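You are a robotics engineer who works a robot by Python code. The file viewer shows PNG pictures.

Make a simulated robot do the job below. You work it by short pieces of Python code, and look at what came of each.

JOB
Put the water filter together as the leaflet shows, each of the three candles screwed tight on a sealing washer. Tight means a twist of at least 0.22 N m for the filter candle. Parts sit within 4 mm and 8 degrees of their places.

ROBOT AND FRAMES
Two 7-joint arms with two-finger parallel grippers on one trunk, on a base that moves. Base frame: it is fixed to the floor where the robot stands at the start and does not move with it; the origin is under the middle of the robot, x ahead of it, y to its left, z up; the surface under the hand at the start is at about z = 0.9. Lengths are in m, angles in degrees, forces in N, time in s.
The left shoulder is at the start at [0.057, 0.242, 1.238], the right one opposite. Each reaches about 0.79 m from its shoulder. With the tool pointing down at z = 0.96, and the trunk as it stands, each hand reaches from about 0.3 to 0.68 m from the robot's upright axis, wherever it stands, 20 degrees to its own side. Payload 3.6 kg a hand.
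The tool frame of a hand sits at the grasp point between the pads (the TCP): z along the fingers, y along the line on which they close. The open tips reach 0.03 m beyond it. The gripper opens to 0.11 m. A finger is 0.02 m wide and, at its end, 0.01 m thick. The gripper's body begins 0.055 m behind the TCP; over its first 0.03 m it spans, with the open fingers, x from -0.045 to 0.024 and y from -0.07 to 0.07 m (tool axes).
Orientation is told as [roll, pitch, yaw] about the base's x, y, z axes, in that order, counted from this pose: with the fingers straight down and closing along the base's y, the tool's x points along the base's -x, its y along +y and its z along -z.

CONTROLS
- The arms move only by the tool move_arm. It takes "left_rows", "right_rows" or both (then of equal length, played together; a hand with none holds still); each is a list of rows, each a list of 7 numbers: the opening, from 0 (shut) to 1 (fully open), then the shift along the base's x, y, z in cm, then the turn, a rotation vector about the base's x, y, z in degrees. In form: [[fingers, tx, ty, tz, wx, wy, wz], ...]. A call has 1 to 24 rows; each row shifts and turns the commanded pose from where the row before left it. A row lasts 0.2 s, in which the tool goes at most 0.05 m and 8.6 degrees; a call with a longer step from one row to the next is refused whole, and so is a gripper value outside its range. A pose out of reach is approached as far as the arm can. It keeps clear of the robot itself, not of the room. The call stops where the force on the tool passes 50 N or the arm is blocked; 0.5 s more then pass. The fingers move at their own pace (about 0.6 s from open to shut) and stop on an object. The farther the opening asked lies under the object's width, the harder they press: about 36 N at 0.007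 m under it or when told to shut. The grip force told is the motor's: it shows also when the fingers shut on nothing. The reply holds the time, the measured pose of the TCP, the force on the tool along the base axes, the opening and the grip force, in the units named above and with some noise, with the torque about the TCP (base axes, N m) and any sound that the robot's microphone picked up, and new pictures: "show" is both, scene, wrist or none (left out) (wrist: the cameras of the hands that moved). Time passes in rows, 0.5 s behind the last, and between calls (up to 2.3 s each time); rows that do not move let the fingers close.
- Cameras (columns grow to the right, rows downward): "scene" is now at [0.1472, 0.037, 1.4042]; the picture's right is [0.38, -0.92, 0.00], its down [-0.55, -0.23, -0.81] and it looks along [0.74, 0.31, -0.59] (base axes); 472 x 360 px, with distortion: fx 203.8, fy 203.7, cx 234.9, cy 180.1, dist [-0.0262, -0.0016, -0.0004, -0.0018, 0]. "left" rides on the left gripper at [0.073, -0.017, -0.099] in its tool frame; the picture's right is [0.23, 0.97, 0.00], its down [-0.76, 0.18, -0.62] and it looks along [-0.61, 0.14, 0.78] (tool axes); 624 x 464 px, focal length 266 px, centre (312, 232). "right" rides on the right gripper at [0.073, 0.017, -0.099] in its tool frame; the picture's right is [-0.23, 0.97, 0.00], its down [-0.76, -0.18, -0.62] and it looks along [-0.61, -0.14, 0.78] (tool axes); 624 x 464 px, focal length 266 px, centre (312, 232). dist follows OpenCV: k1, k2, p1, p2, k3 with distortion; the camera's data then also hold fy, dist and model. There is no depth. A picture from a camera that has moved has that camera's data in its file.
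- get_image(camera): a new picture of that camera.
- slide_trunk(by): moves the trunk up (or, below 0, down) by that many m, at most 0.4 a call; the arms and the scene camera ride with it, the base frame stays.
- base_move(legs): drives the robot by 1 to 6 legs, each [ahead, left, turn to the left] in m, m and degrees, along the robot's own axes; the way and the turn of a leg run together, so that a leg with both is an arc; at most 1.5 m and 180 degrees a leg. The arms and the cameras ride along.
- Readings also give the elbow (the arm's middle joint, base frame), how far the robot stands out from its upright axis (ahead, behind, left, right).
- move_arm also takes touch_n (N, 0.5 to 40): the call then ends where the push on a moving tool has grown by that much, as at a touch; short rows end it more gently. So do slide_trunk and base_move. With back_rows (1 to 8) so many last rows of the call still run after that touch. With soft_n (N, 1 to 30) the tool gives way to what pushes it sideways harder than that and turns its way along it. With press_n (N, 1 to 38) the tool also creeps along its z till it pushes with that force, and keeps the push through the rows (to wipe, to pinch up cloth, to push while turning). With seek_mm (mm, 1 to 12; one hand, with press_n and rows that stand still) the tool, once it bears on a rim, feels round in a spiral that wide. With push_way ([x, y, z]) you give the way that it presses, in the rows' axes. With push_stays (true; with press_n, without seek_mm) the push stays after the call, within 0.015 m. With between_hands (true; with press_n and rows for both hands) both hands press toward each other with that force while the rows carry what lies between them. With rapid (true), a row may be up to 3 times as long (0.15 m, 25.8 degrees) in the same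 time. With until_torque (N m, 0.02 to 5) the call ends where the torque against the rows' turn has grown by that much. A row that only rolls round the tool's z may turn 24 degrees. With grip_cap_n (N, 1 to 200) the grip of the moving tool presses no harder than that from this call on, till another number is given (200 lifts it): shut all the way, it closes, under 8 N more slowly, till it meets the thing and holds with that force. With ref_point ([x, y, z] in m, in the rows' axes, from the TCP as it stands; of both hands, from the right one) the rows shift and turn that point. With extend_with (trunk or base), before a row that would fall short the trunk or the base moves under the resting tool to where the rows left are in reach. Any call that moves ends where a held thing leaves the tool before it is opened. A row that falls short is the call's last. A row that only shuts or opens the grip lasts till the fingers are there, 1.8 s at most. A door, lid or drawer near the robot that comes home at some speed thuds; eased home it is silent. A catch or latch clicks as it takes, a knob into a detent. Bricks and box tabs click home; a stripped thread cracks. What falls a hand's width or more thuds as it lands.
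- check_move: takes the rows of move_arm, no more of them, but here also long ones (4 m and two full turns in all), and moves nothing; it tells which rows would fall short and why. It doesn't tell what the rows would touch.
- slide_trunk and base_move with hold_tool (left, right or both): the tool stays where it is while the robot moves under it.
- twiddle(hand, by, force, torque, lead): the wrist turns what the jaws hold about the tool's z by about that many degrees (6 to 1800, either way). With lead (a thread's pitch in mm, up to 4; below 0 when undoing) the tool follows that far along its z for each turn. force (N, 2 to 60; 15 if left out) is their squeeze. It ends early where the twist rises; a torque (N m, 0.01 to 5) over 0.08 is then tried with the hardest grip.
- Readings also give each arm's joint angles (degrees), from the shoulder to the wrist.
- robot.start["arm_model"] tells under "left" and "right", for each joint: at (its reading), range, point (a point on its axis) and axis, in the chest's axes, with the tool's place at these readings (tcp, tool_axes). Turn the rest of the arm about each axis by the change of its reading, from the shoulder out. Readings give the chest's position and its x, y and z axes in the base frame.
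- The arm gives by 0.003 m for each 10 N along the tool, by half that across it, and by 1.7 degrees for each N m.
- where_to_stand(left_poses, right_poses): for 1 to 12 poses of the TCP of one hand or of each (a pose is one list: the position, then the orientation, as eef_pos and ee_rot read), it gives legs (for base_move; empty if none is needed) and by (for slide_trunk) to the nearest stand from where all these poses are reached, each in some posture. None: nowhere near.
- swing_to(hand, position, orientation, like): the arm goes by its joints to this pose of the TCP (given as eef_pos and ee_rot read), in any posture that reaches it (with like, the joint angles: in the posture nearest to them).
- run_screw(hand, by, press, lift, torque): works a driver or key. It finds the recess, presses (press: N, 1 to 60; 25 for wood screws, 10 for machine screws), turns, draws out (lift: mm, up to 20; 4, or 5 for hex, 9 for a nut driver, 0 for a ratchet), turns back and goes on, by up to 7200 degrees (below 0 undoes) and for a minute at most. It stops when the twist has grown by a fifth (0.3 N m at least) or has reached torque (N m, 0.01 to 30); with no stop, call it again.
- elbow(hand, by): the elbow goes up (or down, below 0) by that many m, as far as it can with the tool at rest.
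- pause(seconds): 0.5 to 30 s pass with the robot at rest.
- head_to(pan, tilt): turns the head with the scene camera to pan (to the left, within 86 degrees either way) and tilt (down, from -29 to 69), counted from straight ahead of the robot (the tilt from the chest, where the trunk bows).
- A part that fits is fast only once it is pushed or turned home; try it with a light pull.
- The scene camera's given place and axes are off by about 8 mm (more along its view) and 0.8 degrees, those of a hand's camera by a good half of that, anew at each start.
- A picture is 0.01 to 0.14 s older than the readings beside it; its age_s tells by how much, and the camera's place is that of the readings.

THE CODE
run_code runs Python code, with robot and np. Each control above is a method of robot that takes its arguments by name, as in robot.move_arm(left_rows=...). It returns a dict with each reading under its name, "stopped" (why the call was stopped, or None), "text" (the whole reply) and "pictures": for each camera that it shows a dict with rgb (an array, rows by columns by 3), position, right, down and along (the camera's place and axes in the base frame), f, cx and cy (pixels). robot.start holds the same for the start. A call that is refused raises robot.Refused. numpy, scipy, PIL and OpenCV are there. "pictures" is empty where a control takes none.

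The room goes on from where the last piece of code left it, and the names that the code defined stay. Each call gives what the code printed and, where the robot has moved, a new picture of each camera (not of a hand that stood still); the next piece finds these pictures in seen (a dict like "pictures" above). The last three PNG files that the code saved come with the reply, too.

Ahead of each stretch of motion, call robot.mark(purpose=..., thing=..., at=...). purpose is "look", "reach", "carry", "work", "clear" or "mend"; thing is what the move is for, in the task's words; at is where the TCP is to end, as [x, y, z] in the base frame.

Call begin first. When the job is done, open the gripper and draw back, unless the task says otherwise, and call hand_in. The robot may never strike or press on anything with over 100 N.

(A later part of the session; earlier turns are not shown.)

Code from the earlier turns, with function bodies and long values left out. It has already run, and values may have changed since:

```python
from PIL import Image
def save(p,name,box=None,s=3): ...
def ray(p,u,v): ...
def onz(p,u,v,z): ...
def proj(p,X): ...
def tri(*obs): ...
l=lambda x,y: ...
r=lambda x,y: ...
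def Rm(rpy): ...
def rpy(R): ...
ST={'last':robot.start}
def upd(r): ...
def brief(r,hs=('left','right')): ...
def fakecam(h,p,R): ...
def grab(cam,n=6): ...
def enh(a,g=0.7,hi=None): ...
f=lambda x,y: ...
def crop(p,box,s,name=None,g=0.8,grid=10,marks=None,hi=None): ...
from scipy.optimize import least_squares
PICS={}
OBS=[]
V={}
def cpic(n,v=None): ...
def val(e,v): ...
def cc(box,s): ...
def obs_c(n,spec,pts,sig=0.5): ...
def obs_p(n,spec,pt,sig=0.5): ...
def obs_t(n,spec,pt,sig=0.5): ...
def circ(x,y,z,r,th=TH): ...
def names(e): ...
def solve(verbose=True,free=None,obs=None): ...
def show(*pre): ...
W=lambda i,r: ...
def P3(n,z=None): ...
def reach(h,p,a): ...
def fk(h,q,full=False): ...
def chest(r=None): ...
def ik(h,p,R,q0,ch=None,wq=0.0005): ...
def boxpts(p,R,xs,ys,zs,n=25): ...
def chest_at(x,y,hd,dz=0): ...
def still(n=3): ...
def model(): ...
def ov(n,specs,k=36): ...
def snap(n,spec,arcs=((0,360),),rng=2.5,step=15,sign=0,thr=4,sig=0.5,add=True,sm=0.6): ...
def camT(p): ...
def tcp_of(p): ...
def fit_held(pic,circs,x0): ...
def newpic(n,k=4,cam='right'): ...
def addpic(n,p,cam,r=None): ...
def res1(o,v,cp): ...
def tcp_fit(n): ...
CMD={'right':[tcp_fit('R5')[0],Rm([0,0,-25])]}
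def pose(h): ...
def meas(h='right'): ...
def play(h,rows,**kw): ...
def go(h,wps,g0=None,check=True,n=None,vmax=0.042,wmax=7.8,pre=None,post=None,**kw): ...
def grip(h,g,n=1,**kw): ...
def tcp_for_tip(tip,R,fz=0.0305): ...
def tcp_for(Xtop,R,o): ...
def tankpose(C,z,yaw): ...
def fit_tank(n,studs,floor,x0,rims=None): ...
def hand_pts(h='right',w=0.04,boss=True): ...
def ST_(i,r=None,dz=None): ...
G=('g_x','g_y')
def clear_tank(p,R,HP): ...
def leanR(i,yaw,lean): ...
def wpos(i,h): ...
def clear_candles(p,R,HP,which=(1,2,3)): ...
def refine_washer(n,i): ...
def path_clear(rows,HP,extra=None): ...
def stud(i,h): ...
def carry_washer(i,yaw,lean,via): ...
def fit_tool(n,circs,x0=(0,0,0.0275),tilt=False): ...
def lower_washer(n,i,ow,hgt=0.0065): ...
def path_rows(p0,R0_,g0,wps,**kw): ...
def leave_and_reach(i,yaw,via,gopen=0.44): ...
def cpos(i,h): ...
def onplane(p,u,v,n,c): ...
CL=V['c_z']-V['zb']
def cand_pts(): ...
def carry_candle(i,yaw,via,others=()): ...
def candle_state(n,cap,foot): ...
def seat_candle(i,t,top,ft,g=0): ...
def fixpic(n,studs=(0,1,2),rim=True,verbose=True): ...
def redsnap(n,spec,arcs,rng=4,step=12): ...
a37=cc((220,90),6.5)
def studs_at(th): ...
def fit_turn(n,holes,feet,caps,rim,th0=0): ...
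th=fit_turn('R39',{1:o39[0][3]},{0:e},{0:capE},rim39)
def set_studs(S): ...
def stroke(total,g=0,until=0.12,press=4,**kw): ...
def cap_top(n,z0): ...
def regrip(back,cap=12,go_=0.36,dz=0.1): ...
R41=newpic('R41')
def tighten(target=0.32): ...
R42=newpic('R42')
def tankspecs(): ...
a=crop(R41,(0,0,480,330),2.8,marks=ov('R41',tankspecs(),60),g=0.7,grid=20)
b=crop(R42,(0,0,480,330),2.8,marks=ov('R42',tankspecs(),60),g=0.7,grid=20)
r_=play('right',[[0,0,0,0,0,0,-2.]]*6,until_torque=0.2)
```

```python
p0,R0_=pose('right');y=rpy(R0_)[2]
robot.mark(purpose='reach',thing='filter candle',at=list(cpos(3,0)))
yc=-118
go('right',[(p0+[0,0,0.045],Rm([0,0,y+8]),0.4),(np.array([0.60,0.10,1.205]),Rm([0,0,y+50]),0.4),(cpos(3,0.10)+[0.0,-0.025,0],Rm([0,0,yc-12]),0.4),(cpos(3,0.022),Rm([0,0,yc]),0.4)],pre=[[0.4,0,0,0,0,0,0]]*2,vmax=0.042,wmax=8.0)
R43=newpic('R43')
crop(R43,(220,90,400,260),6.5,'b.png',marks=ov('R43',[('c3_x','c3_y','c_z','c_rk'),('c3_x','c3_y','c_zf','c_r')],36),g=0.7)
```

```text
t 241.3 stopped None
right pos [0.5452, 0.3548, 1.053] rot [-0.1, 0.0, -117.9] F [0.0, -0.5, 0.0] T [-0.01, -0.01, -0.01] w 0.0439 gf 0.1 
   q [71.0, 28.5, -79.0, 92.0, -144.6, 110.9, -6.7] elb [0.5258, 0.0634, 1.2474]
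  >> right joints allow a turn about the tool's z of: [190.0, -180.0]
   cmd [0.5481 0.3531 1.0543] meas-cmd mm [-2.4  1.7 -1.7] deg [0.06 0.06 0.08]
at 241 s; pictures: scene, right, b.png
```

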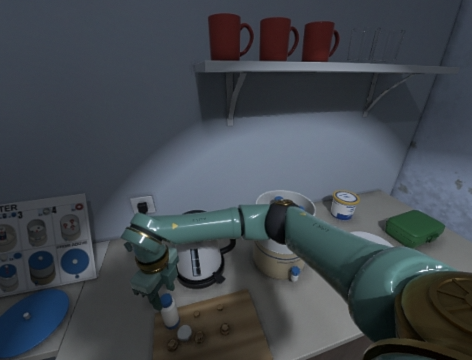

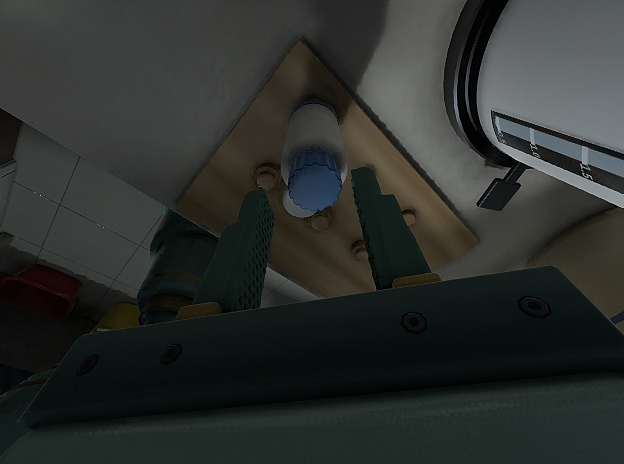

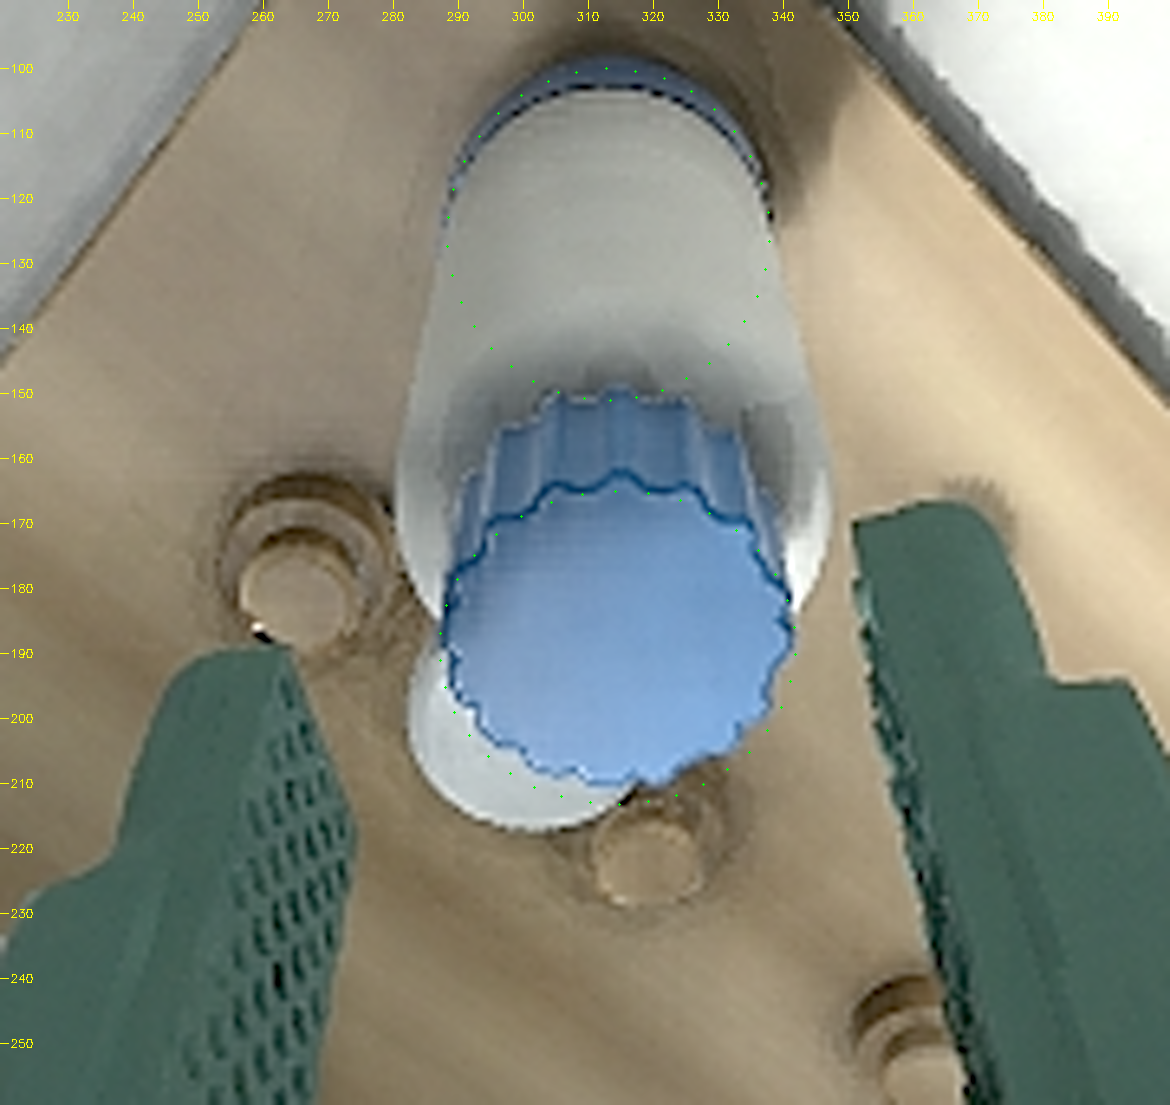

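```python
n0=len(OBS)
obs_c('R43',('c3_x','c3_y','c_z','c_rk'),a37([(441,630),(455,568),(492,522),(550,485),(618,467),(688,483),(745,520),(780,575),(793,635),(772,705),(735,752),(665,785),(610,786),(555,772),(495,742),(455,695)]),0.6)
obs_c('R43',('c3_x','c3_y','c_zf','c_r'),a37([(446,200),(470,130),(525,78),(605,56),(680,70),(740,122),(770,200)]),0.6)
solve(False,free=lambda k:k.startswith('R43.j') or k in('c3_x','c3_y'));show('c3')
t=tcp_fit('R43')[0];print(t,CMD['right'][0],cpos(3,0)-t);CMD['right'][0]=t
go('right',[(cpos(3,0.008),Rm([0,0,yc]),0.36),(cpos(3,0),Rm([0,0,yc]),0.36)],n=3,post=[[0,0,0,0,0,0,0]]*3,grip_cap_n=28)
assert 0.026<ST['last']['right_width']<0.031
carry_candle(1,-40,[([0.552,0.28,1.21],-100),([0.595,0.15,1.288],-76),([0.672,0.035,1.288],-55),([0.69,0.016,1.255],-47)])
R44=newpic('R44');crop(R44,(0,0,624,300),2.4,'a.png',marks=ov('R44',tankspecs(),60),g=0.7,grid=20)
crop(R44,(220,90,400,260),6.5,'b.png',g=0.7)
```

```text
c3_x=0.5481(0.2), c3_y=0.3532(0.2)
[0.5455 0.354  1.053 ] [0.5481 0.3531 1.0543] [ 0.0027 -0.0008 -0.0207]
t 243.4 stopped None
right pos [0.5488, 0.3538, 1.0325] rot [-0.1, -0.1, -117.9] F [-0.5, 0.7, -0.6] T [0.0, -0.02, 0.02] w 0.0293 gf 25.5 
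   q [69.0, 28.1, -79.4, 90.1, -145.1, 108.3, -6.8] elb [0.5212, 0.0652, 1.235]
  >> right joints allow a turn about the tool's z of: [190.0, -180.0]
   cmd [0.5481 0.3532 1.0323] meas-cmd mm [1.1 0.5 0.2] deg [-0.06  0.11  0.02]
18 {'body': 86.6, 'boss': 99.2, 'fing': 23.8, 'cam': 126.2, 'collar': 136.7, 'candle': 4.8}
Traceback (most recent call last):
  File "code82", line 9, in <module>
    carry_candle(1,-40,[([0.552,0.28,1.21],-100),([0.595,0.15,1.288],-76),([0.672,0.035,1.288],-55),([0.69,0.016,1.255],-47)])
    ~~~~~~~~~~~~^^^^^^^^^^^^^^^^^^^^^^^^^^^^^^^^^^^^^^^^^^^^^^^^^^^^^^^^^^^^^^^^^^^^^^^^^^^^^^^^^^^^^^^^^^^^^^^^^^^^^^^^^^^^^^
  File "code60", line 10, in carry_candle
    c=path_clear(rows,H);print(len(rows),c);assert min(c.values())>8
                                                   ^^^^^^^^^^^^^^^^^
AssertionError
at 243 s; pictures: scene, right
```

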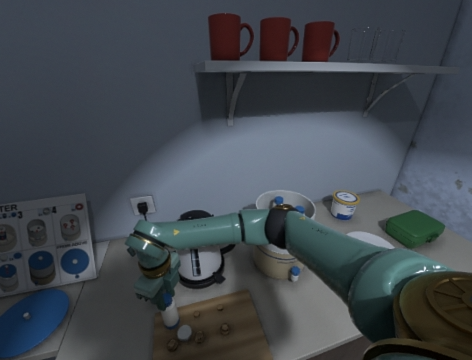

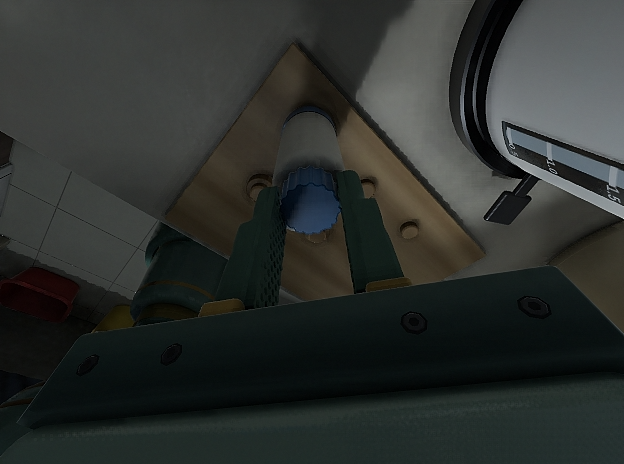

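```python
carry_candle(1,-40,[([0.552,0.28,1.21],-100),([0.595,0.15,1.288],-76),([0.686,0.018,1.288],-54),([0.693,0.012,1.255],-47)])
R44=newpic('R44');crop(R44,(0,0,624,300),2.4,'a.png',marks=ov('R44',tankspecs(),60),g=0.7,grid=20)
crop(R44,(220,90,400,260),6.5,'b.png',g=0.7)
```

```text
18 {'body': 86.6, 'boss': 99.2, 'fing': 23.8, 'cam': 126.2, 'collar': 136.7, 'candle': 11.9}
t 247.4 stopped None
right pos [0.6949, 0.0117, 1.1793] rot [-0.2, 0.2, -39.6] F [-0.5, -0.2, -0.9] T [-0.01, 0.01, -0.03] w 0.0293 gf 25.1 
   q [102.7, 75.7, -99.2, 89.9, -123.4, 111.0, -132.5] elb [0.4646, -0.165, 1.3653]
  >> right joints allow a turn about the tool's z of: [310.0, -40.0]
   cmd [0.6933 0.0122 1.1785] meas-cmd mm [ 1.8 -0.6  1.1] deg [-0.11  0.28  0.31]
at 247 s; pictures: scene, right, a.png, b.png
```

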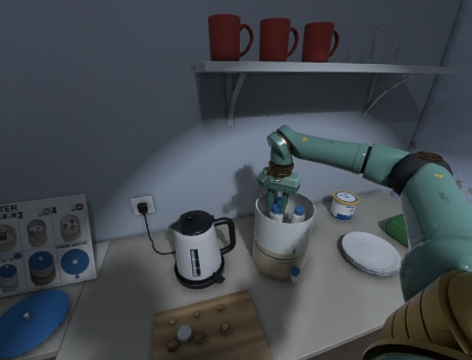

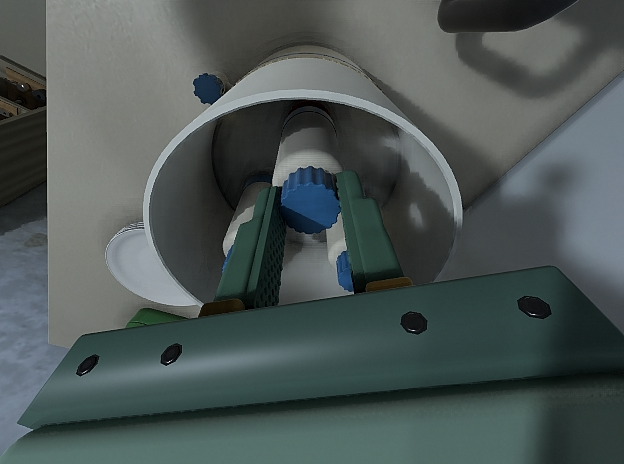

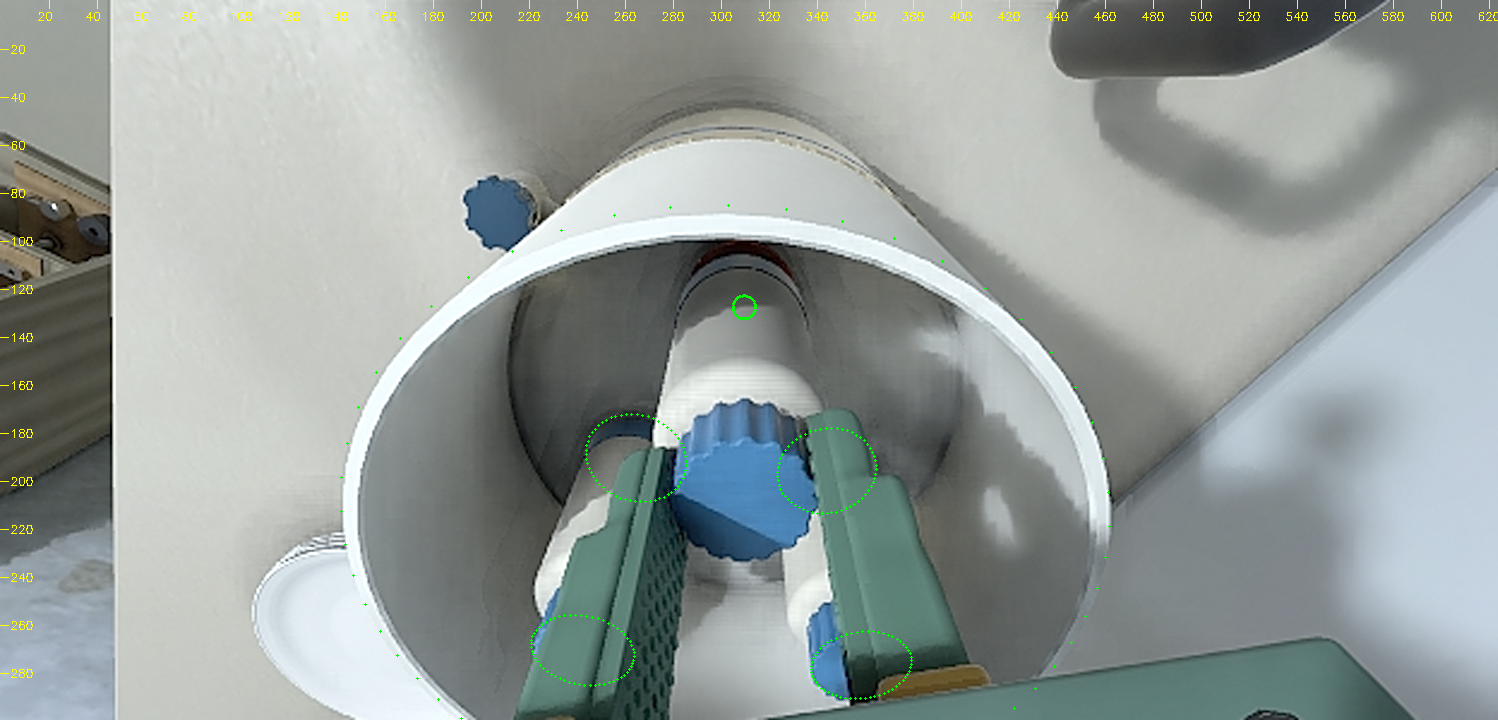

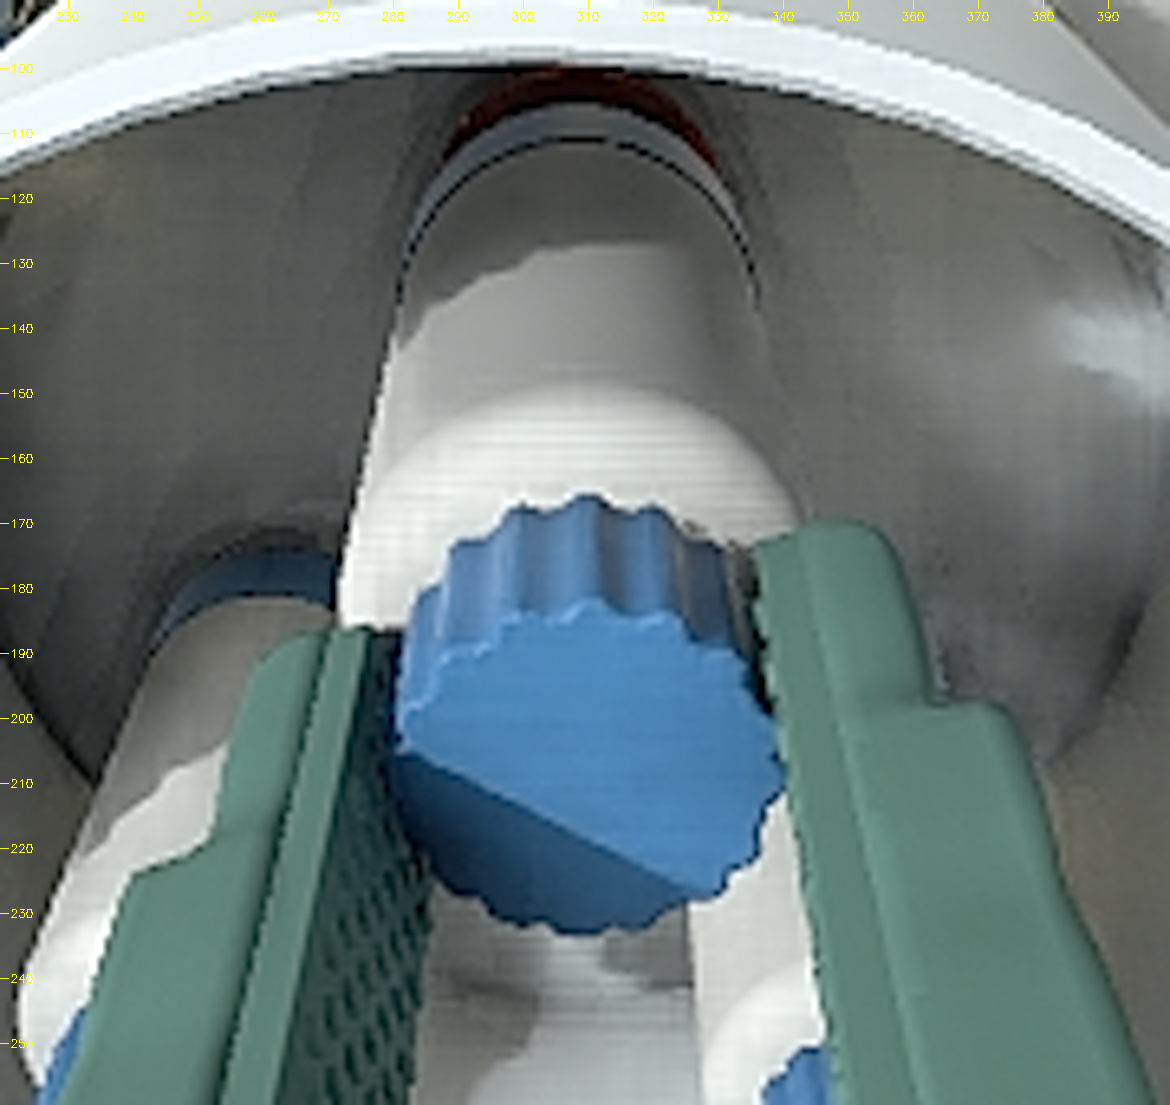

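```python
def azim(n,i):
    p=cpic(n);return np.degrees(np.arctan2(V[f't{i}_y']-p['position'][1],V[f't{i}_x']-p['position'][0]))
def rimpts(n,rng=5):
    p=cpic(n);arcs=[]
    for a in range(0,360,6):
        X=circ(V['g_x'],V['g_y'],V['g_z'],V['ut_r'],np.radians([a]))
        if (X[0]-p['position'])@p['along']<0.03: continue
        u,v=proj(p,X)[0]
        if 6<u<618 and 6<v<255 and not(200<u<400 and v>150): arcs.append((a,a+1))
    return snap(n,G+('g_z','ut_r'),rng=rng,step=6,arcs=arcs,thr=3,add=False)
for it in range(2):
    caps={0:snap('R42',('t0_x','t0_y',1.143,'c_rk'),arcs=((azim('R42',0)-85,azim('R42',0)+86),),rng=3.5,step=8,add=False),2:snap('R42',('t2_x','t2_y',1.143,'c_rk'),arcs=((azim('R42',2)-55,azim('R42',2)+56),),rng=3.5,step=8,add=False)}
    th42=fit_turn('R42',{},{},caps,rimpts('R42',3.5),th)
foot2=a37([(165,615),(190,578),(225,556),(270,545),(320,551)])
for it in range(2):
    rim44=rimpts('R44',6 if it==0 else 2.5)
    th44=fit_turn('R44',{},{2:foot2},{},rim44,th42)
CAP3=a37([(396,745),(410,690),(450,648),(515,615),(590,599),(655,615),(730,648),(778,715),(786,775),(760,845),(718,895),(640,928),(580,935),(520,927),(455,893)])
t,top,ft=candle_state('R44',CAP3,a37([(405,255),(440,175),(500,122),(575,101),(650,115),(715,172),(750,250)]))
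for th_ in(th42,th44,np.radians(-2.5)): print(np.degrees(th_),studs_at(th_)[1]-ft[:2],studs_at(th_)[1]-top[:2])
we=a37([(443,160),(468,115),(505,85),(665,85),(700,125),(718,165)]);so=least_squares(lambda x:res1(('c',0,(x[0],x[1],1.0285,0.020),we,1),V,{0:cpic('R44')}),ft[:2],x_scale=0.001);print('washer',so.x,so.x-ft[:2],'earlier washer-stud',V['u1_x']-0.6921,V['u1_y']-0.0115)
crop(R44,(120,40,480,300),4,'a.png',marks=[rim44]+ov('R44',[('tap_x','tap_y','tk_z','k_r')],36),g=0.7,grid=20)
```

```text
turn deg -1.95 +- 0.24 foot z 1.033 0.01 top z 1.1425 0.0002 jit [ 0.0008 -0.0001  0.0003  0.0002  0.0003  0.0001] rms 0.54
turn deg -2.02 +- 0.25 foot z 1.033 0.01 top z 1.1427 0.0002 jit [ 0.0008 -0.      0.0003  0.0003  0.0005  0.0002] rms 0.56
turn deg -1.93 +- 0.65 foot z 1.0332 0.0014 top z 1.143 0.01 jit [-0.0002 -0.0008 -0.0011 -0.0004 -0.0003 -0.0002] rms 1.86
turn deg -1.97 +- 0.62 foot z 1.032 0.0013 top z 1.143 0.01 jit [-0.0003 -0.0014 -0.0002  0.0003 -0.      0.0001] rms 0.32
tcp [0.6942 0.0123 1.1793] [ -0.32   0.11 -39.78] top in tool [ 0.2  0.2 16.1] 0.37 foot in tool [  0.7  -0.9 124.7] 0.26
-2.0240953453410544 [0.0011 0.0007] [-0.0006 -0.0002]
-1.9659047574597723 [0.0011 0.0006] [-0.0006 -0.0002]
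-2.5 [0.0014 0.0009] [-0.0002  0.    ]
washer [0.6925 0.0117] [-0.  0.] earlier washer-stud -0.0003912406078099284 4.782423404350346e-05
at 247 s; pictures: a.png
```

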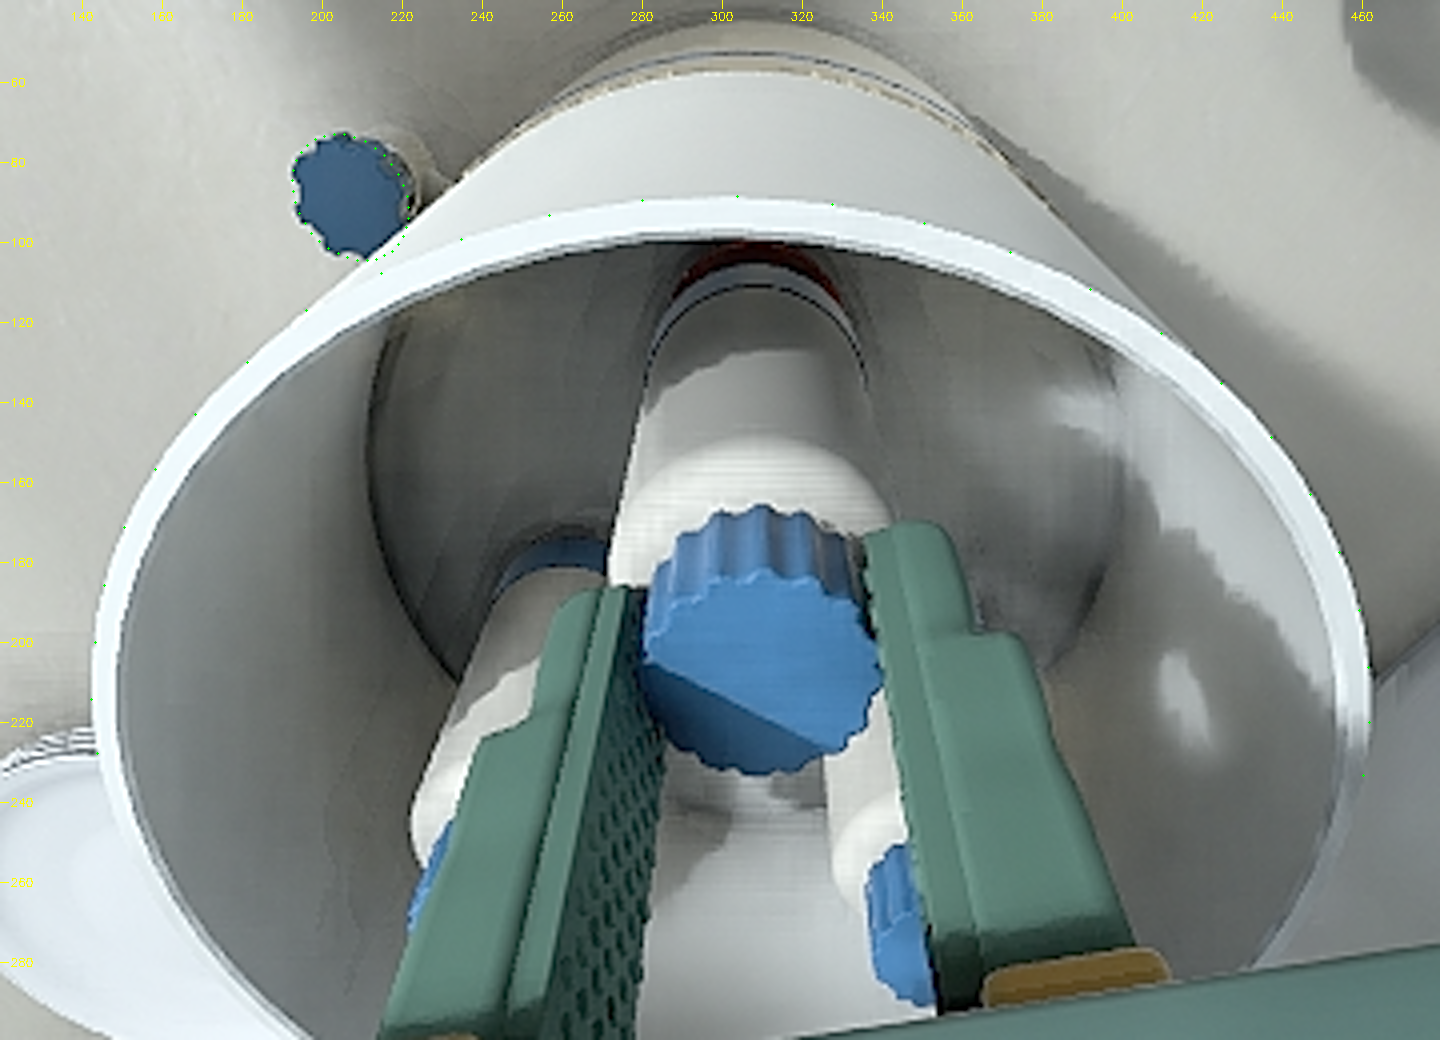

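```python
set_studs(studs_at(np.radians(-1.95)))
V['t1_x']-=0.0003;V['t1_y']-=0.0002
r_=seat_candle(1,t,top,ft)
zs=[CMD['right'][0][2]];assert r_['stopped'] and zs[0]<1.1672
robot.mark(purpose='work',thing='filter candle',at=list(stud(1,CL+0.015-0.009)))
y0=r_['right_ee_rot'][2];r_=stroke(-295);tot=(y0-r_['right_ee_rot'][2])%360
zs.append(CMD['right'][0][2]);print(tot,zs)
```

```text
shift [-0.0006 -0.0003 -0.0112] rot [ 0.3131 -0.6216  0.    ]
t 249.3 stopped stopped in row 7 (right hand): the force on the tool changed by as much as was asked; the commanded pose now lies on the row's line, as far along as the tool got
right pos [0.6935, 0.011, 1.1651] rot [0.6, -0.3, -39.7] F [-0.1, -0.1, -1.1] T [0.03, 0.05, 0.0] w 0.0293 gf 24.9 
   q [100.4, 76.5, -98.8, 90.9, -122.5, 107.2, -130.3] elb [0.4654, -0.1688, 1.3582]
  >> right joints allow a turn about the tool's z of: [310.0, -40.0] | stopped in row 7 (right hand): the force on the tool changed by as much as was asked; the commanded pose now lies on the row's line, as far along as the tool got
foot above floor mm 13.7
t 252.6 stopped None
right pos [0.6948, 0.0117, 1.163] rot [0.6, -0.2, 25.2] F [-0.1, 0.6, 1.1] T [0.01, -0.01, -0.01] w 0.0293 gf 25.2 
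   q [73.0, 75.4, -65.3, 90.3, -133.8, 117.4, 158.9] elb [0.4642, -0.1683, 1.3261]
  >> right joints allow a turn about the tool's z of: [10.0, -330.0]
295.1 [np.float64(1.1650230910365886), np.float64(1.1627438810590593)]
at 253 s; pictures: scene, right
```

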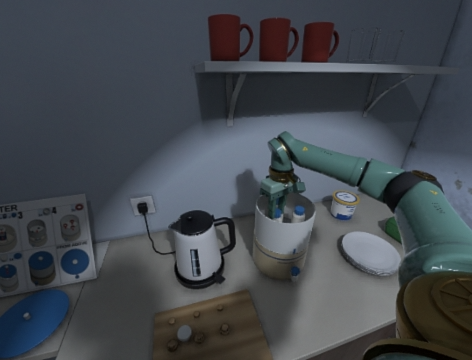

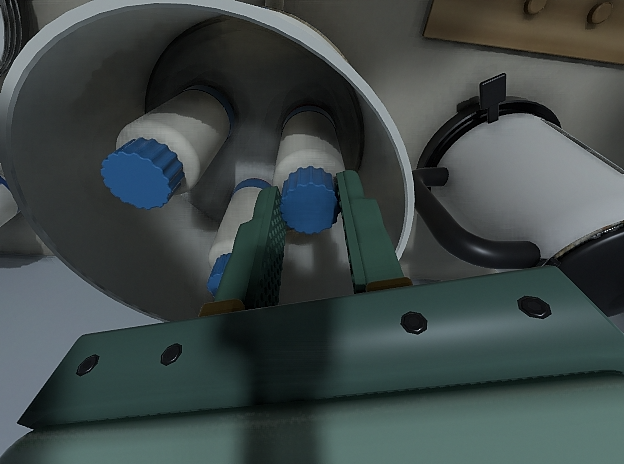

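```python
def regrip(back,cap=12,go_=0.36,dz=0.1):
    n=int(np.ceil((back-24)/23.5));st=(back-24)/n
    F=np.array(ST['last']['right_ft_force']);d=np.clip(F[:2]*0.01,-0.06,0.06)
    R=pose('right')[1];rv=np.degrees(np.cross(R[:,2],[0,0,-1]))*0.8
    rows=[[go_,0,0,0,0,0,0],[go_,d[0],d[1],dz,*rv],[go_,0,0,0,0,0,12.]]+[[go_,0,0,0,0,0,st]]*n+[[go_,0,0,0,0,0,12.],[0,0,0,0,0,0,0]]
    tx=robot.check_move(right_rows=[[float(x) for x in r] for r in rows])['text']
    if not tx.startswith('every'): raise RuntimeError(tx)
    return play('right',rows,grip_cap_n=cap)
stopped=False
for k in range(2):
    r_=regrip(305);assert 0.026<r_['right_width']<0.032
    y0=r_['right_ee_rot'][2];r_=stroke(-300,until=0.12,press=3)
    tot+=(y0-r_['right_ee_rot'][2])%360;zs.append(CMD['right'][0][2]);print('total',tot,zs)
    if r_['stopped']: stopped=True;break
if not stopped:
    r_=regrip(300,cap=14,dz=0.1);y0=r_['right_ee_rot'][2]
    r_=play('right',[[0,0,0,0,0,0,-12.]]*24,until_torque=0.10,press_n=3)
    tot+=(y0-r_['right_ee_rot'][2])%360;print('total',tot,CMD['right'][0])
R45=newpic('R45');cap_top('R45',1.143)
```

```text
t 257.4 stopped None
right pos [0.6946, 0.0115, 1.1627] rot [0.3, -0.1, -29.6] F [-1.6, -0.9, 0.9] T [-0.01, -0.02, 0.0] w 0.0294 gf 9.9 
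   q [91.2, 76.2, -88.9, 90.3, -125.3, 109.3, -141.9] elb [0.4646, -0.1702, 1.3569]
  >> right joints allow a turn about the tool's z of: [320.0, -30.0]
   cmd [0.6945 0.0113 1.1637] meas-cmd mm [-0.4 -0.4 -1.4] deg [ 0.09 -0.06  0.3 ]
t 260.6 stopped None
right pos [0.6933, 0.0118, 1.1605] rot [0.1, 0.1, 30.0] F [0.5, 0.3, 2.4] T [0.01, 0.05, 0.0] w 0.0294 gf 9.8 
   q [63.6, 73.6, -54.4, 90.0, -139.2, 121.1, 151.7] elb [0.4685, -0.1619, 1.3153]
  >> right joints allow a turn about the tool's z of: [30.0, -330.0]
total 595.5 [np.float64(1.1650230910365886), np.float64(1.1627438810590593), np.float64(1.160391099987121)]
t 266.1 stopped None
right pos [0.6927, 0.012, 1.1619] rot [0.0, -0.1, -24.4] F [0.6, -0.9, 2.2] T [-0.01, 0.01, 0.0] w 0.0294 gf 10.6 
   q [85.9, 76.1, -82.6, 90.3, -127.6, 111.0, -147.7] elb [0.4642, -0.1682, 1.346]
  >> right joints allow a turn about the tool's z of: [340.0, -20.0]
   cmd [0.6938 0.0118 1.1614] meas-cmd mm [-0.7 -0.3 -0.3] deg [-0.02 -0.14  0.57]
t 269.4 stopped None
right pos [0.6939, 0.012, 1.1594] rot [0.0, 0.2, 35.3] F [-1.0, -0.5, 0.7] T [-0.07, 0.02, 0.0] w 0.0294 gf 9.9 
   q [58.2, 72.4, -47.4, 90.2, -143.3, 124.1, 144.4] elb [0.4652, -0.1594, 1.3044]
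  >> right joints allow a turn about the tool's z of: [40.0, -320.0]
total 895.8 [np.float64(1.1650230910365886), np.float64(1.1627438810590593), np.float64(1.160391099987121), np.float64(1.159954519342437)]
t 274.1 stopped None
right pos [0.6938, 0.0119, 1.1594] rot [0.3, -0.3, -24.5] F [0.8, -0.4, 0.3] T [0.12, -0.05, -0.04] w 0.0295 gf 13.9 
   q [82.8, 76.2, -79.1, 90.7, -128.7, 111.5, -147.7] elb [0.4623, -0.1636, 1.3455]
  >> right joints allow a turn about the tool's z of: [340.0, -20.0]
   cmd [0.6937 0.0118 1.161 ] meas-cmd mm [ 0.  0. -2.] deg [ 0.13 -0.38  0.11]
t 277.6 stopped stopped in row 15 (right hand): the torque grew by the amount asked; the commanded pose is now the measured one
right pos [0.6937, 0.0119, 1.158] rot [0.2, -0.3, 173.3] F [0.2, -0.9, 1.6] T [0.06, -0.05, -0.09] w 0.0295 gf 13.9 
   q [68.9, 74.5, -61.8, 90.1, -135.9, 118.1, 10.5] elb [0.4646, -0.1639, 1.3211]
  >> right joints allow a turn about the tool's z of: [180.0, -180.0] | stopped in row 15 (right hand): the torque grew by the amount asked; the commanded pose is now the measured one
total 1058.0 [0.6941 0.0123 1.1581]
R45 top below tcp mm 16.1 top z 1.142 rms 0.78
at 278 s; pictures: scene, right
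```

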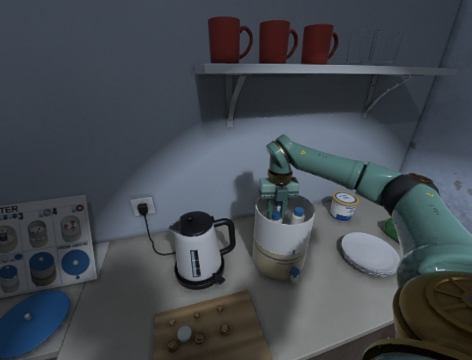

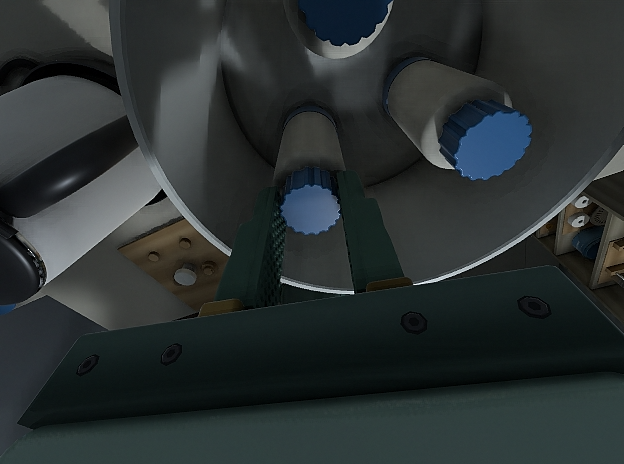

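```python
r_=tighten(0.35)
```

```text
t 278.1 stopped None
right pos [0.6937, 0.0119, 1.158] rot [0.2, -0.3, 173.7] F [-1.0, -0.3, 0.7] T [0.01, 0.0, -0.09] w 0.0288 gf 35.1 
   q [68.9, 74.5, -61.8, 90.1, -135.8, 118.1, 10.1] elb [0.4646, -0.1639, 1.3211]
  >> right joints allow a turn about the tool's z of: [180.0, -180.0]
   cmd [0.6941 0.0123 1.1581] meas-cmd mm [-0.1 -0.5  0. ] deg [-0.02 -0.01  0.42]
t 283.7 stopped stopped in row 13 (right hand): the torque grew by the amount asked; the commanded pose is now the measured one
right pos [0.6938, 0.0123, 1.1579] rot [0.1, -0.2, 144.0] F [-0.8, 0.0, 1.4] T [0.02, 0.0, -0.09] w 0.0288 gf 34.5 
   q [66.0, 74.0, -58.0, 90.0, -137.3, 119.3, 38.9] elb [0.4658, -0.1634, 1.3197]
  >> right joints allow a turn about the tool's z of: [150.0, -210.0] | stopped in row 13 (right hand): the torque grew by the amount asked; the commanded pose is now the measured one
baseline -0.09 asked growth 0.4 turned 29.69999999999999
at 284 s; pictures: scene, right
```

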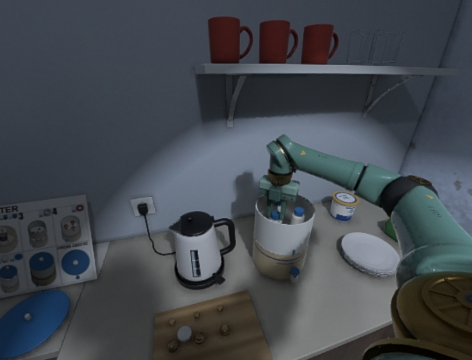

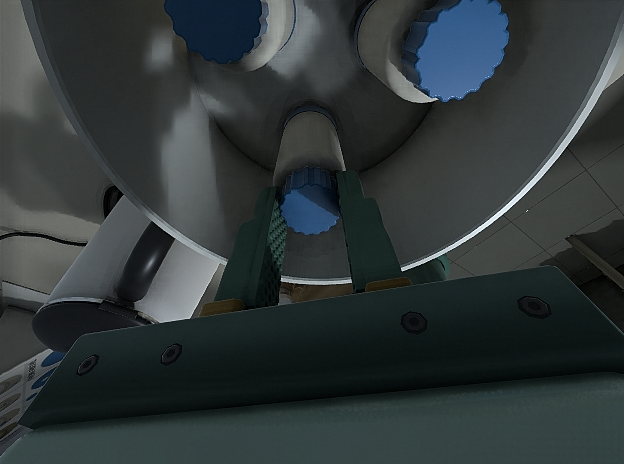

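```python
import inspect
print(CMD['right'][0], rpy(CMD['right'][1]))
print(ST['last']['text'][:3000])
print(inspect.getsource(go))
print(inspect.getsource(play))
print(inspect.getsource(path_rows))
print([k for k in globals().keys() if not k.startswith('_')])
```

```text
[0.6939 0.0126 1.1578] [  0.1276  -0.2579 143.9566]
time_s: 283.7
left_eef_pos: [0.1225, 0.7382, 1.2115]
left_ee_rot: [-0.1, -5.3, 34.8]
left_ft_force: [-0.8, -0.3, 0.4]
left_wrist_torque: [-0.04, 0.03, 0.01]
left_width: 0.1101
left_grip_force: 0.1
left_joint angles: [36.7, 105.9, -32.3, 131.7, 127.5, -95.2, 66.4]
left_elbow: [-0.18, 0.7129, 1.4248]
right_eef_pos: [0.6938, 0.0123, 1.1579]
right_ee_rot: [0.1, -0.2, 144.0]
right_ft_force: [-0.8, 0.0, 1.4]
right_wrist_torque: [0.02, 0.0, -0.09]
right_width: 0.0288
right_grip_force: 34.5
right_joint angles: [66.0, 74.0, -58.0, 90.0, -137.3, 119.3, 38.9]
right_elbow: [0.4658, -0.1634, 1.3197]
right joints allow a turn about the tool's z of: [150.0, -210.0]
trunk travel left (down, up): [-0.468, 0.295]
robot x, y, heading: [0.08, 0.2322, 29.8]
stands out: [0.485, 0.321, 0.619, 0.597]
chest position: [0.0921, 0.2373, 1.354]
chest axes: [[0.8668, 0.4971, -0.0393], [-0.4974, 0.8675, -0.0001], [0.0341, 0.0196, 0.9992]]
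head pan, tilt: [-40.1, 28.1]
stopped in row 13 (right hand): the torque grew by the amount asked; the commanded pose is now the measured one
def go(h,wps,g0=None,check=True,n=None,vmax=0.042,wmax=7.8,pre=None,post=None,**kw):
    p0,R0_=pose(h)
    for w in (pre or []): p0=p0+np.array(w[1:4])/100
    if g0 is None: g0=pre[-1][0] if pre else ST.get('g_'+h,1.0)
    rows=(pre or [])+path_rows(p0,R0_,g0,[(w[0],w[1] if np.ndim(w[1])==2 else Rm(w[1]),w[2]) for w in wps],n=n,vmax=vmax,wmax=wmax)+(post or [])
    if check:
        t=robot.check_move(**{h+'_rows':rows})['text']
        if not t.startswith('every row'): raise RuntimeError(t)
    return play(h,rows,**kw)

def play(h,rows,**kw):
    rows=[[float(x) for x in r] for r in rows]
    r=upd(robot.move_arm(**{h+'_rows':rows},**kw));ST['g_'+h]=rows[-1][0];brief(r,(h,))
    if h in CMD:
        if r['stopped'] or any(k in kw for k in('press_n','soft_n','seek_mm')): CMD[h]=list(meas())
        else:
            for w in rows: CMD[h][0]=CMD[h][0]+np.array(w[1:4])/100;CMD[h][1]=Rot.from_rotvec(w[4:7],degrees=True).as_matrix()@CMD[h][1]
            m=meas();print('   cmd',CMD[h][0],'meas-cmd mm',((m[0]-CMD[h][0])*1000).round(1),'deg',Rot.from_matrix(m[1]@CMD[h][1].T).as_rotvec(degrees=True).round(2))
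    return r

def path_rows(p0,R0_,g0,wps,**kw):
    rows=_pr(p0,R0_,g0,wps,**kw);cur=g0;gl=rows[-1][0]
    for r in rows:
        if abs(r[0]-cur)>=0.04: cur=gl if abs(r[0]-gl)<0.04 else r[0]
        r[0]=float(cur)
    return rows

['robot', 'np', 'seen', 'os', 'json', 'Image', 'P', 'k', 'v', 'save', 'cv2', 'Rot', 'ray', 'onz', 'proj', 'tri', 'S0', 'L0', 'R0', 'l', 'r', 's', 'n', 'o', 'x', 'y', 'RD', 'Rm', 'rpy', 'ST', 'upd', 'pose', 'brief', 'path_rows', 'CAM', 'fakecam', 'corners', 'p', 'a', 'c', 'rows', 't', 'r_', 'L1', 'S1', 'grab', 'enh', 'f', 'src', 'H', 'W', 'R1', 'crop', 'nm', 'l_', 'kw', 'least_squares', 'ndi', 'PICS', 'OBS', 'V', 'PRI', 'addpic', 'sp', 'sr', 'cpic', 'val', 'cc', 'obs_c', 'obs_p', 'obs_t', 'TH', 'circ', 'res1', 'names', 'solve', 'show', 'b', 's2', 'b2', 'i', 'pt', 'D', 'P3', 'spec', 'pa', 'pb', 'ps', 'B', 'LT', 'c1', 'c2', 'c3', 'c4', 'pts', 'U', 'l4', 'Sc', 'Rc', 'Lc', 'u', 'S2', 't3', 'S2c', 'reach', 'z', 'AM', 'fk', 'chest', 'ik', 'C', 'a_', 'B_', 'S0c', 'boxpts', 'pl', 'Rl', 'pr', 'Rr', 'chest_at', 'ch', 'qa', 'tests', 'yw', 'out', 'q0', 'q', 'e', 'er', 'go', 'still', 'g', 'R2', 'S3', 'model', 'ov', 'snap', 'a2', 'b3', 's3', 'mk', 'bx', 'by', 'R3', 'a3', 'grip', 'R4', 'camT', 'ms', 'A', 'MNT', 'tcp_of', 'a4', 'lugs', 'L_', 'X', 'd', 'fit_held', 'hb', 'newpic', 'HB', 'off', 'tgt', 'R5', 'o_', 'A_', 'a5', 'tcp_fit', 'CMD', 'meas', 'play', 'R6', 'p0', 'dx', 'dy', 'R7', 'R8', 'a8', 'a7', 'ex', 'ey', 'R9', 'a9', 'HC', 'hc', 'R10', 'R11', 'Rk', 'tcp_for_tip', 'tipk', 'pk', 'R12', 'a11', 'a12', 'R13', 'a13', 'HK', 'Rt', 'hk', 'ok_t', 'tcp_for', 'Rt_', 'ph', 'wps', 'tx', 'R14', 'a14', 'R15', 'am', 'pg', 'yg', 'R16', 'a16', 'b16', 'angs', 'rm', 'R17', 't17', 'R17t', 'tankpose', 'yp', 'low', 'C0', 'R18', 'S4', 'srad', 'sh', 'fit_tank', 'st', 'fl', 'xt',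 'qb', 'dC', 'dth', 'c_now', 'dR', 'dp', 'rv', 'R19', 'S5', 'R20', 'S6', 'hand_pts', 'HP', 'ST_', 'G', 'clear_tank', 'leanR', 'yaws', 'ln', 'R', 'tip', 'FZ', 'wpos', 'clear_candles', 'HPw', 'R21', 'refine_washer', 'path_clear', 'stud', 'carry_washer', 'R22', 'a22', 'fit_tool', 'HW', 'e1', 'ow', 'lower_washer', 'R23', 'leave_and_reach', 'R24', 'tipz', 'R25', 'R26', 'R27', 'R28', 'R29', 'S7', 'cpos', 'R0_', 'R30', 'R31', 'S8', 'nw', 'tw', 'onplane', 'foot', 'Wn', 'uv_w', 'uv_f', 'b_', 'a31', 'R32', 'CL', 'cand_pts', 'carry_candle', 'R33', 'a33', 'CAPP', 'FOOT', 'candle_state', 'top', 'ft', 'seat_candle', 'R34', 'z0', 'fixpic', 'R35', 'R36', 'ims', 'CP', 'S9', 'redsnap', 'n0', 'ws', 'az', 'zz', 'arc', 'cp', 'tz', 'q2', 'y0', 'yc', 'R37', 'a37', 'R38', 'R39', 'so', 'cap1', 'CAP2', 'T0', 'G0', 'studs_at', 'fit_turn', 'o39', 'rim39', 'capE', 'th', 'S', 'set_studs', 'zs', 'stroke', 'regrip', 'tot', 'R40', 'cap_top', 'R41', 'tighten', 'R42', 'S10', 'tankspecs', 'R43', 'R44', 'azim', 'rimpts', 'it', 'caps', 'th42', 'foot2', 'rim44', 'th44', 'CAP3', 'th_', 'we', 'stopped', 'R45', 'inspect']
at 284 s; pictures: none, as the robot has not moved
```

```python
print(list(PICS.keys()))
show('li')
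for nm,fn in (('S6','a.png'),('S8','b.png'),('L1','c.png')):
    p=cpic(nm); print(nm,p['position'],p['along'])
    h,w=p['rgb'].shape[:2]
    crop(p,(0,0,w,h),3 if w<500 else 2,fn)
```

```text
['L0', 'R1', 'S1', 'L1', 'S2', 'S0', 'R2', 'S3', 'R3', 'R4', 'R5', 'R6', 'R7', 'R8', 'R9', 'R10', 'R11', 'R12', 'R13', 'R14', 'R15', 'R16', 'R17', 'R18', 'S4', 'R19', 'S5', 'R20', 'S6', 'R21', 'R22', 'R23', 'R24', 'R25', 'R26', 'R27', 'R28', 'R29', 'S7', 'R30', 'R31', 'S8', 'R32', 'R33', 'R34', 'R35', 'R36', 'S9', 'R37', 'R38', 'R39', 'R40', 'R41', 'R42', 'S10', 'R43', 'R44', 'R45']
li_x=0.6175(0.0), li_y=0.7690(0.0), li_zk=0.9315(0.0), li_z=0.8700(0.0), li_r=0.0900(0.0)
S6 [0.1969 0.2359 1.5027] [ 0.7401 -0.0741 -0.6684]
S8 [0.203  0.2281 1.5293] [ 0.8709 -0.1498 -0.4681]
L1 [0.4479 0.688  1.0632] [0.9266 0.375  0.0266]
at 284 s; pictures: a.png, b.png, c.png
```

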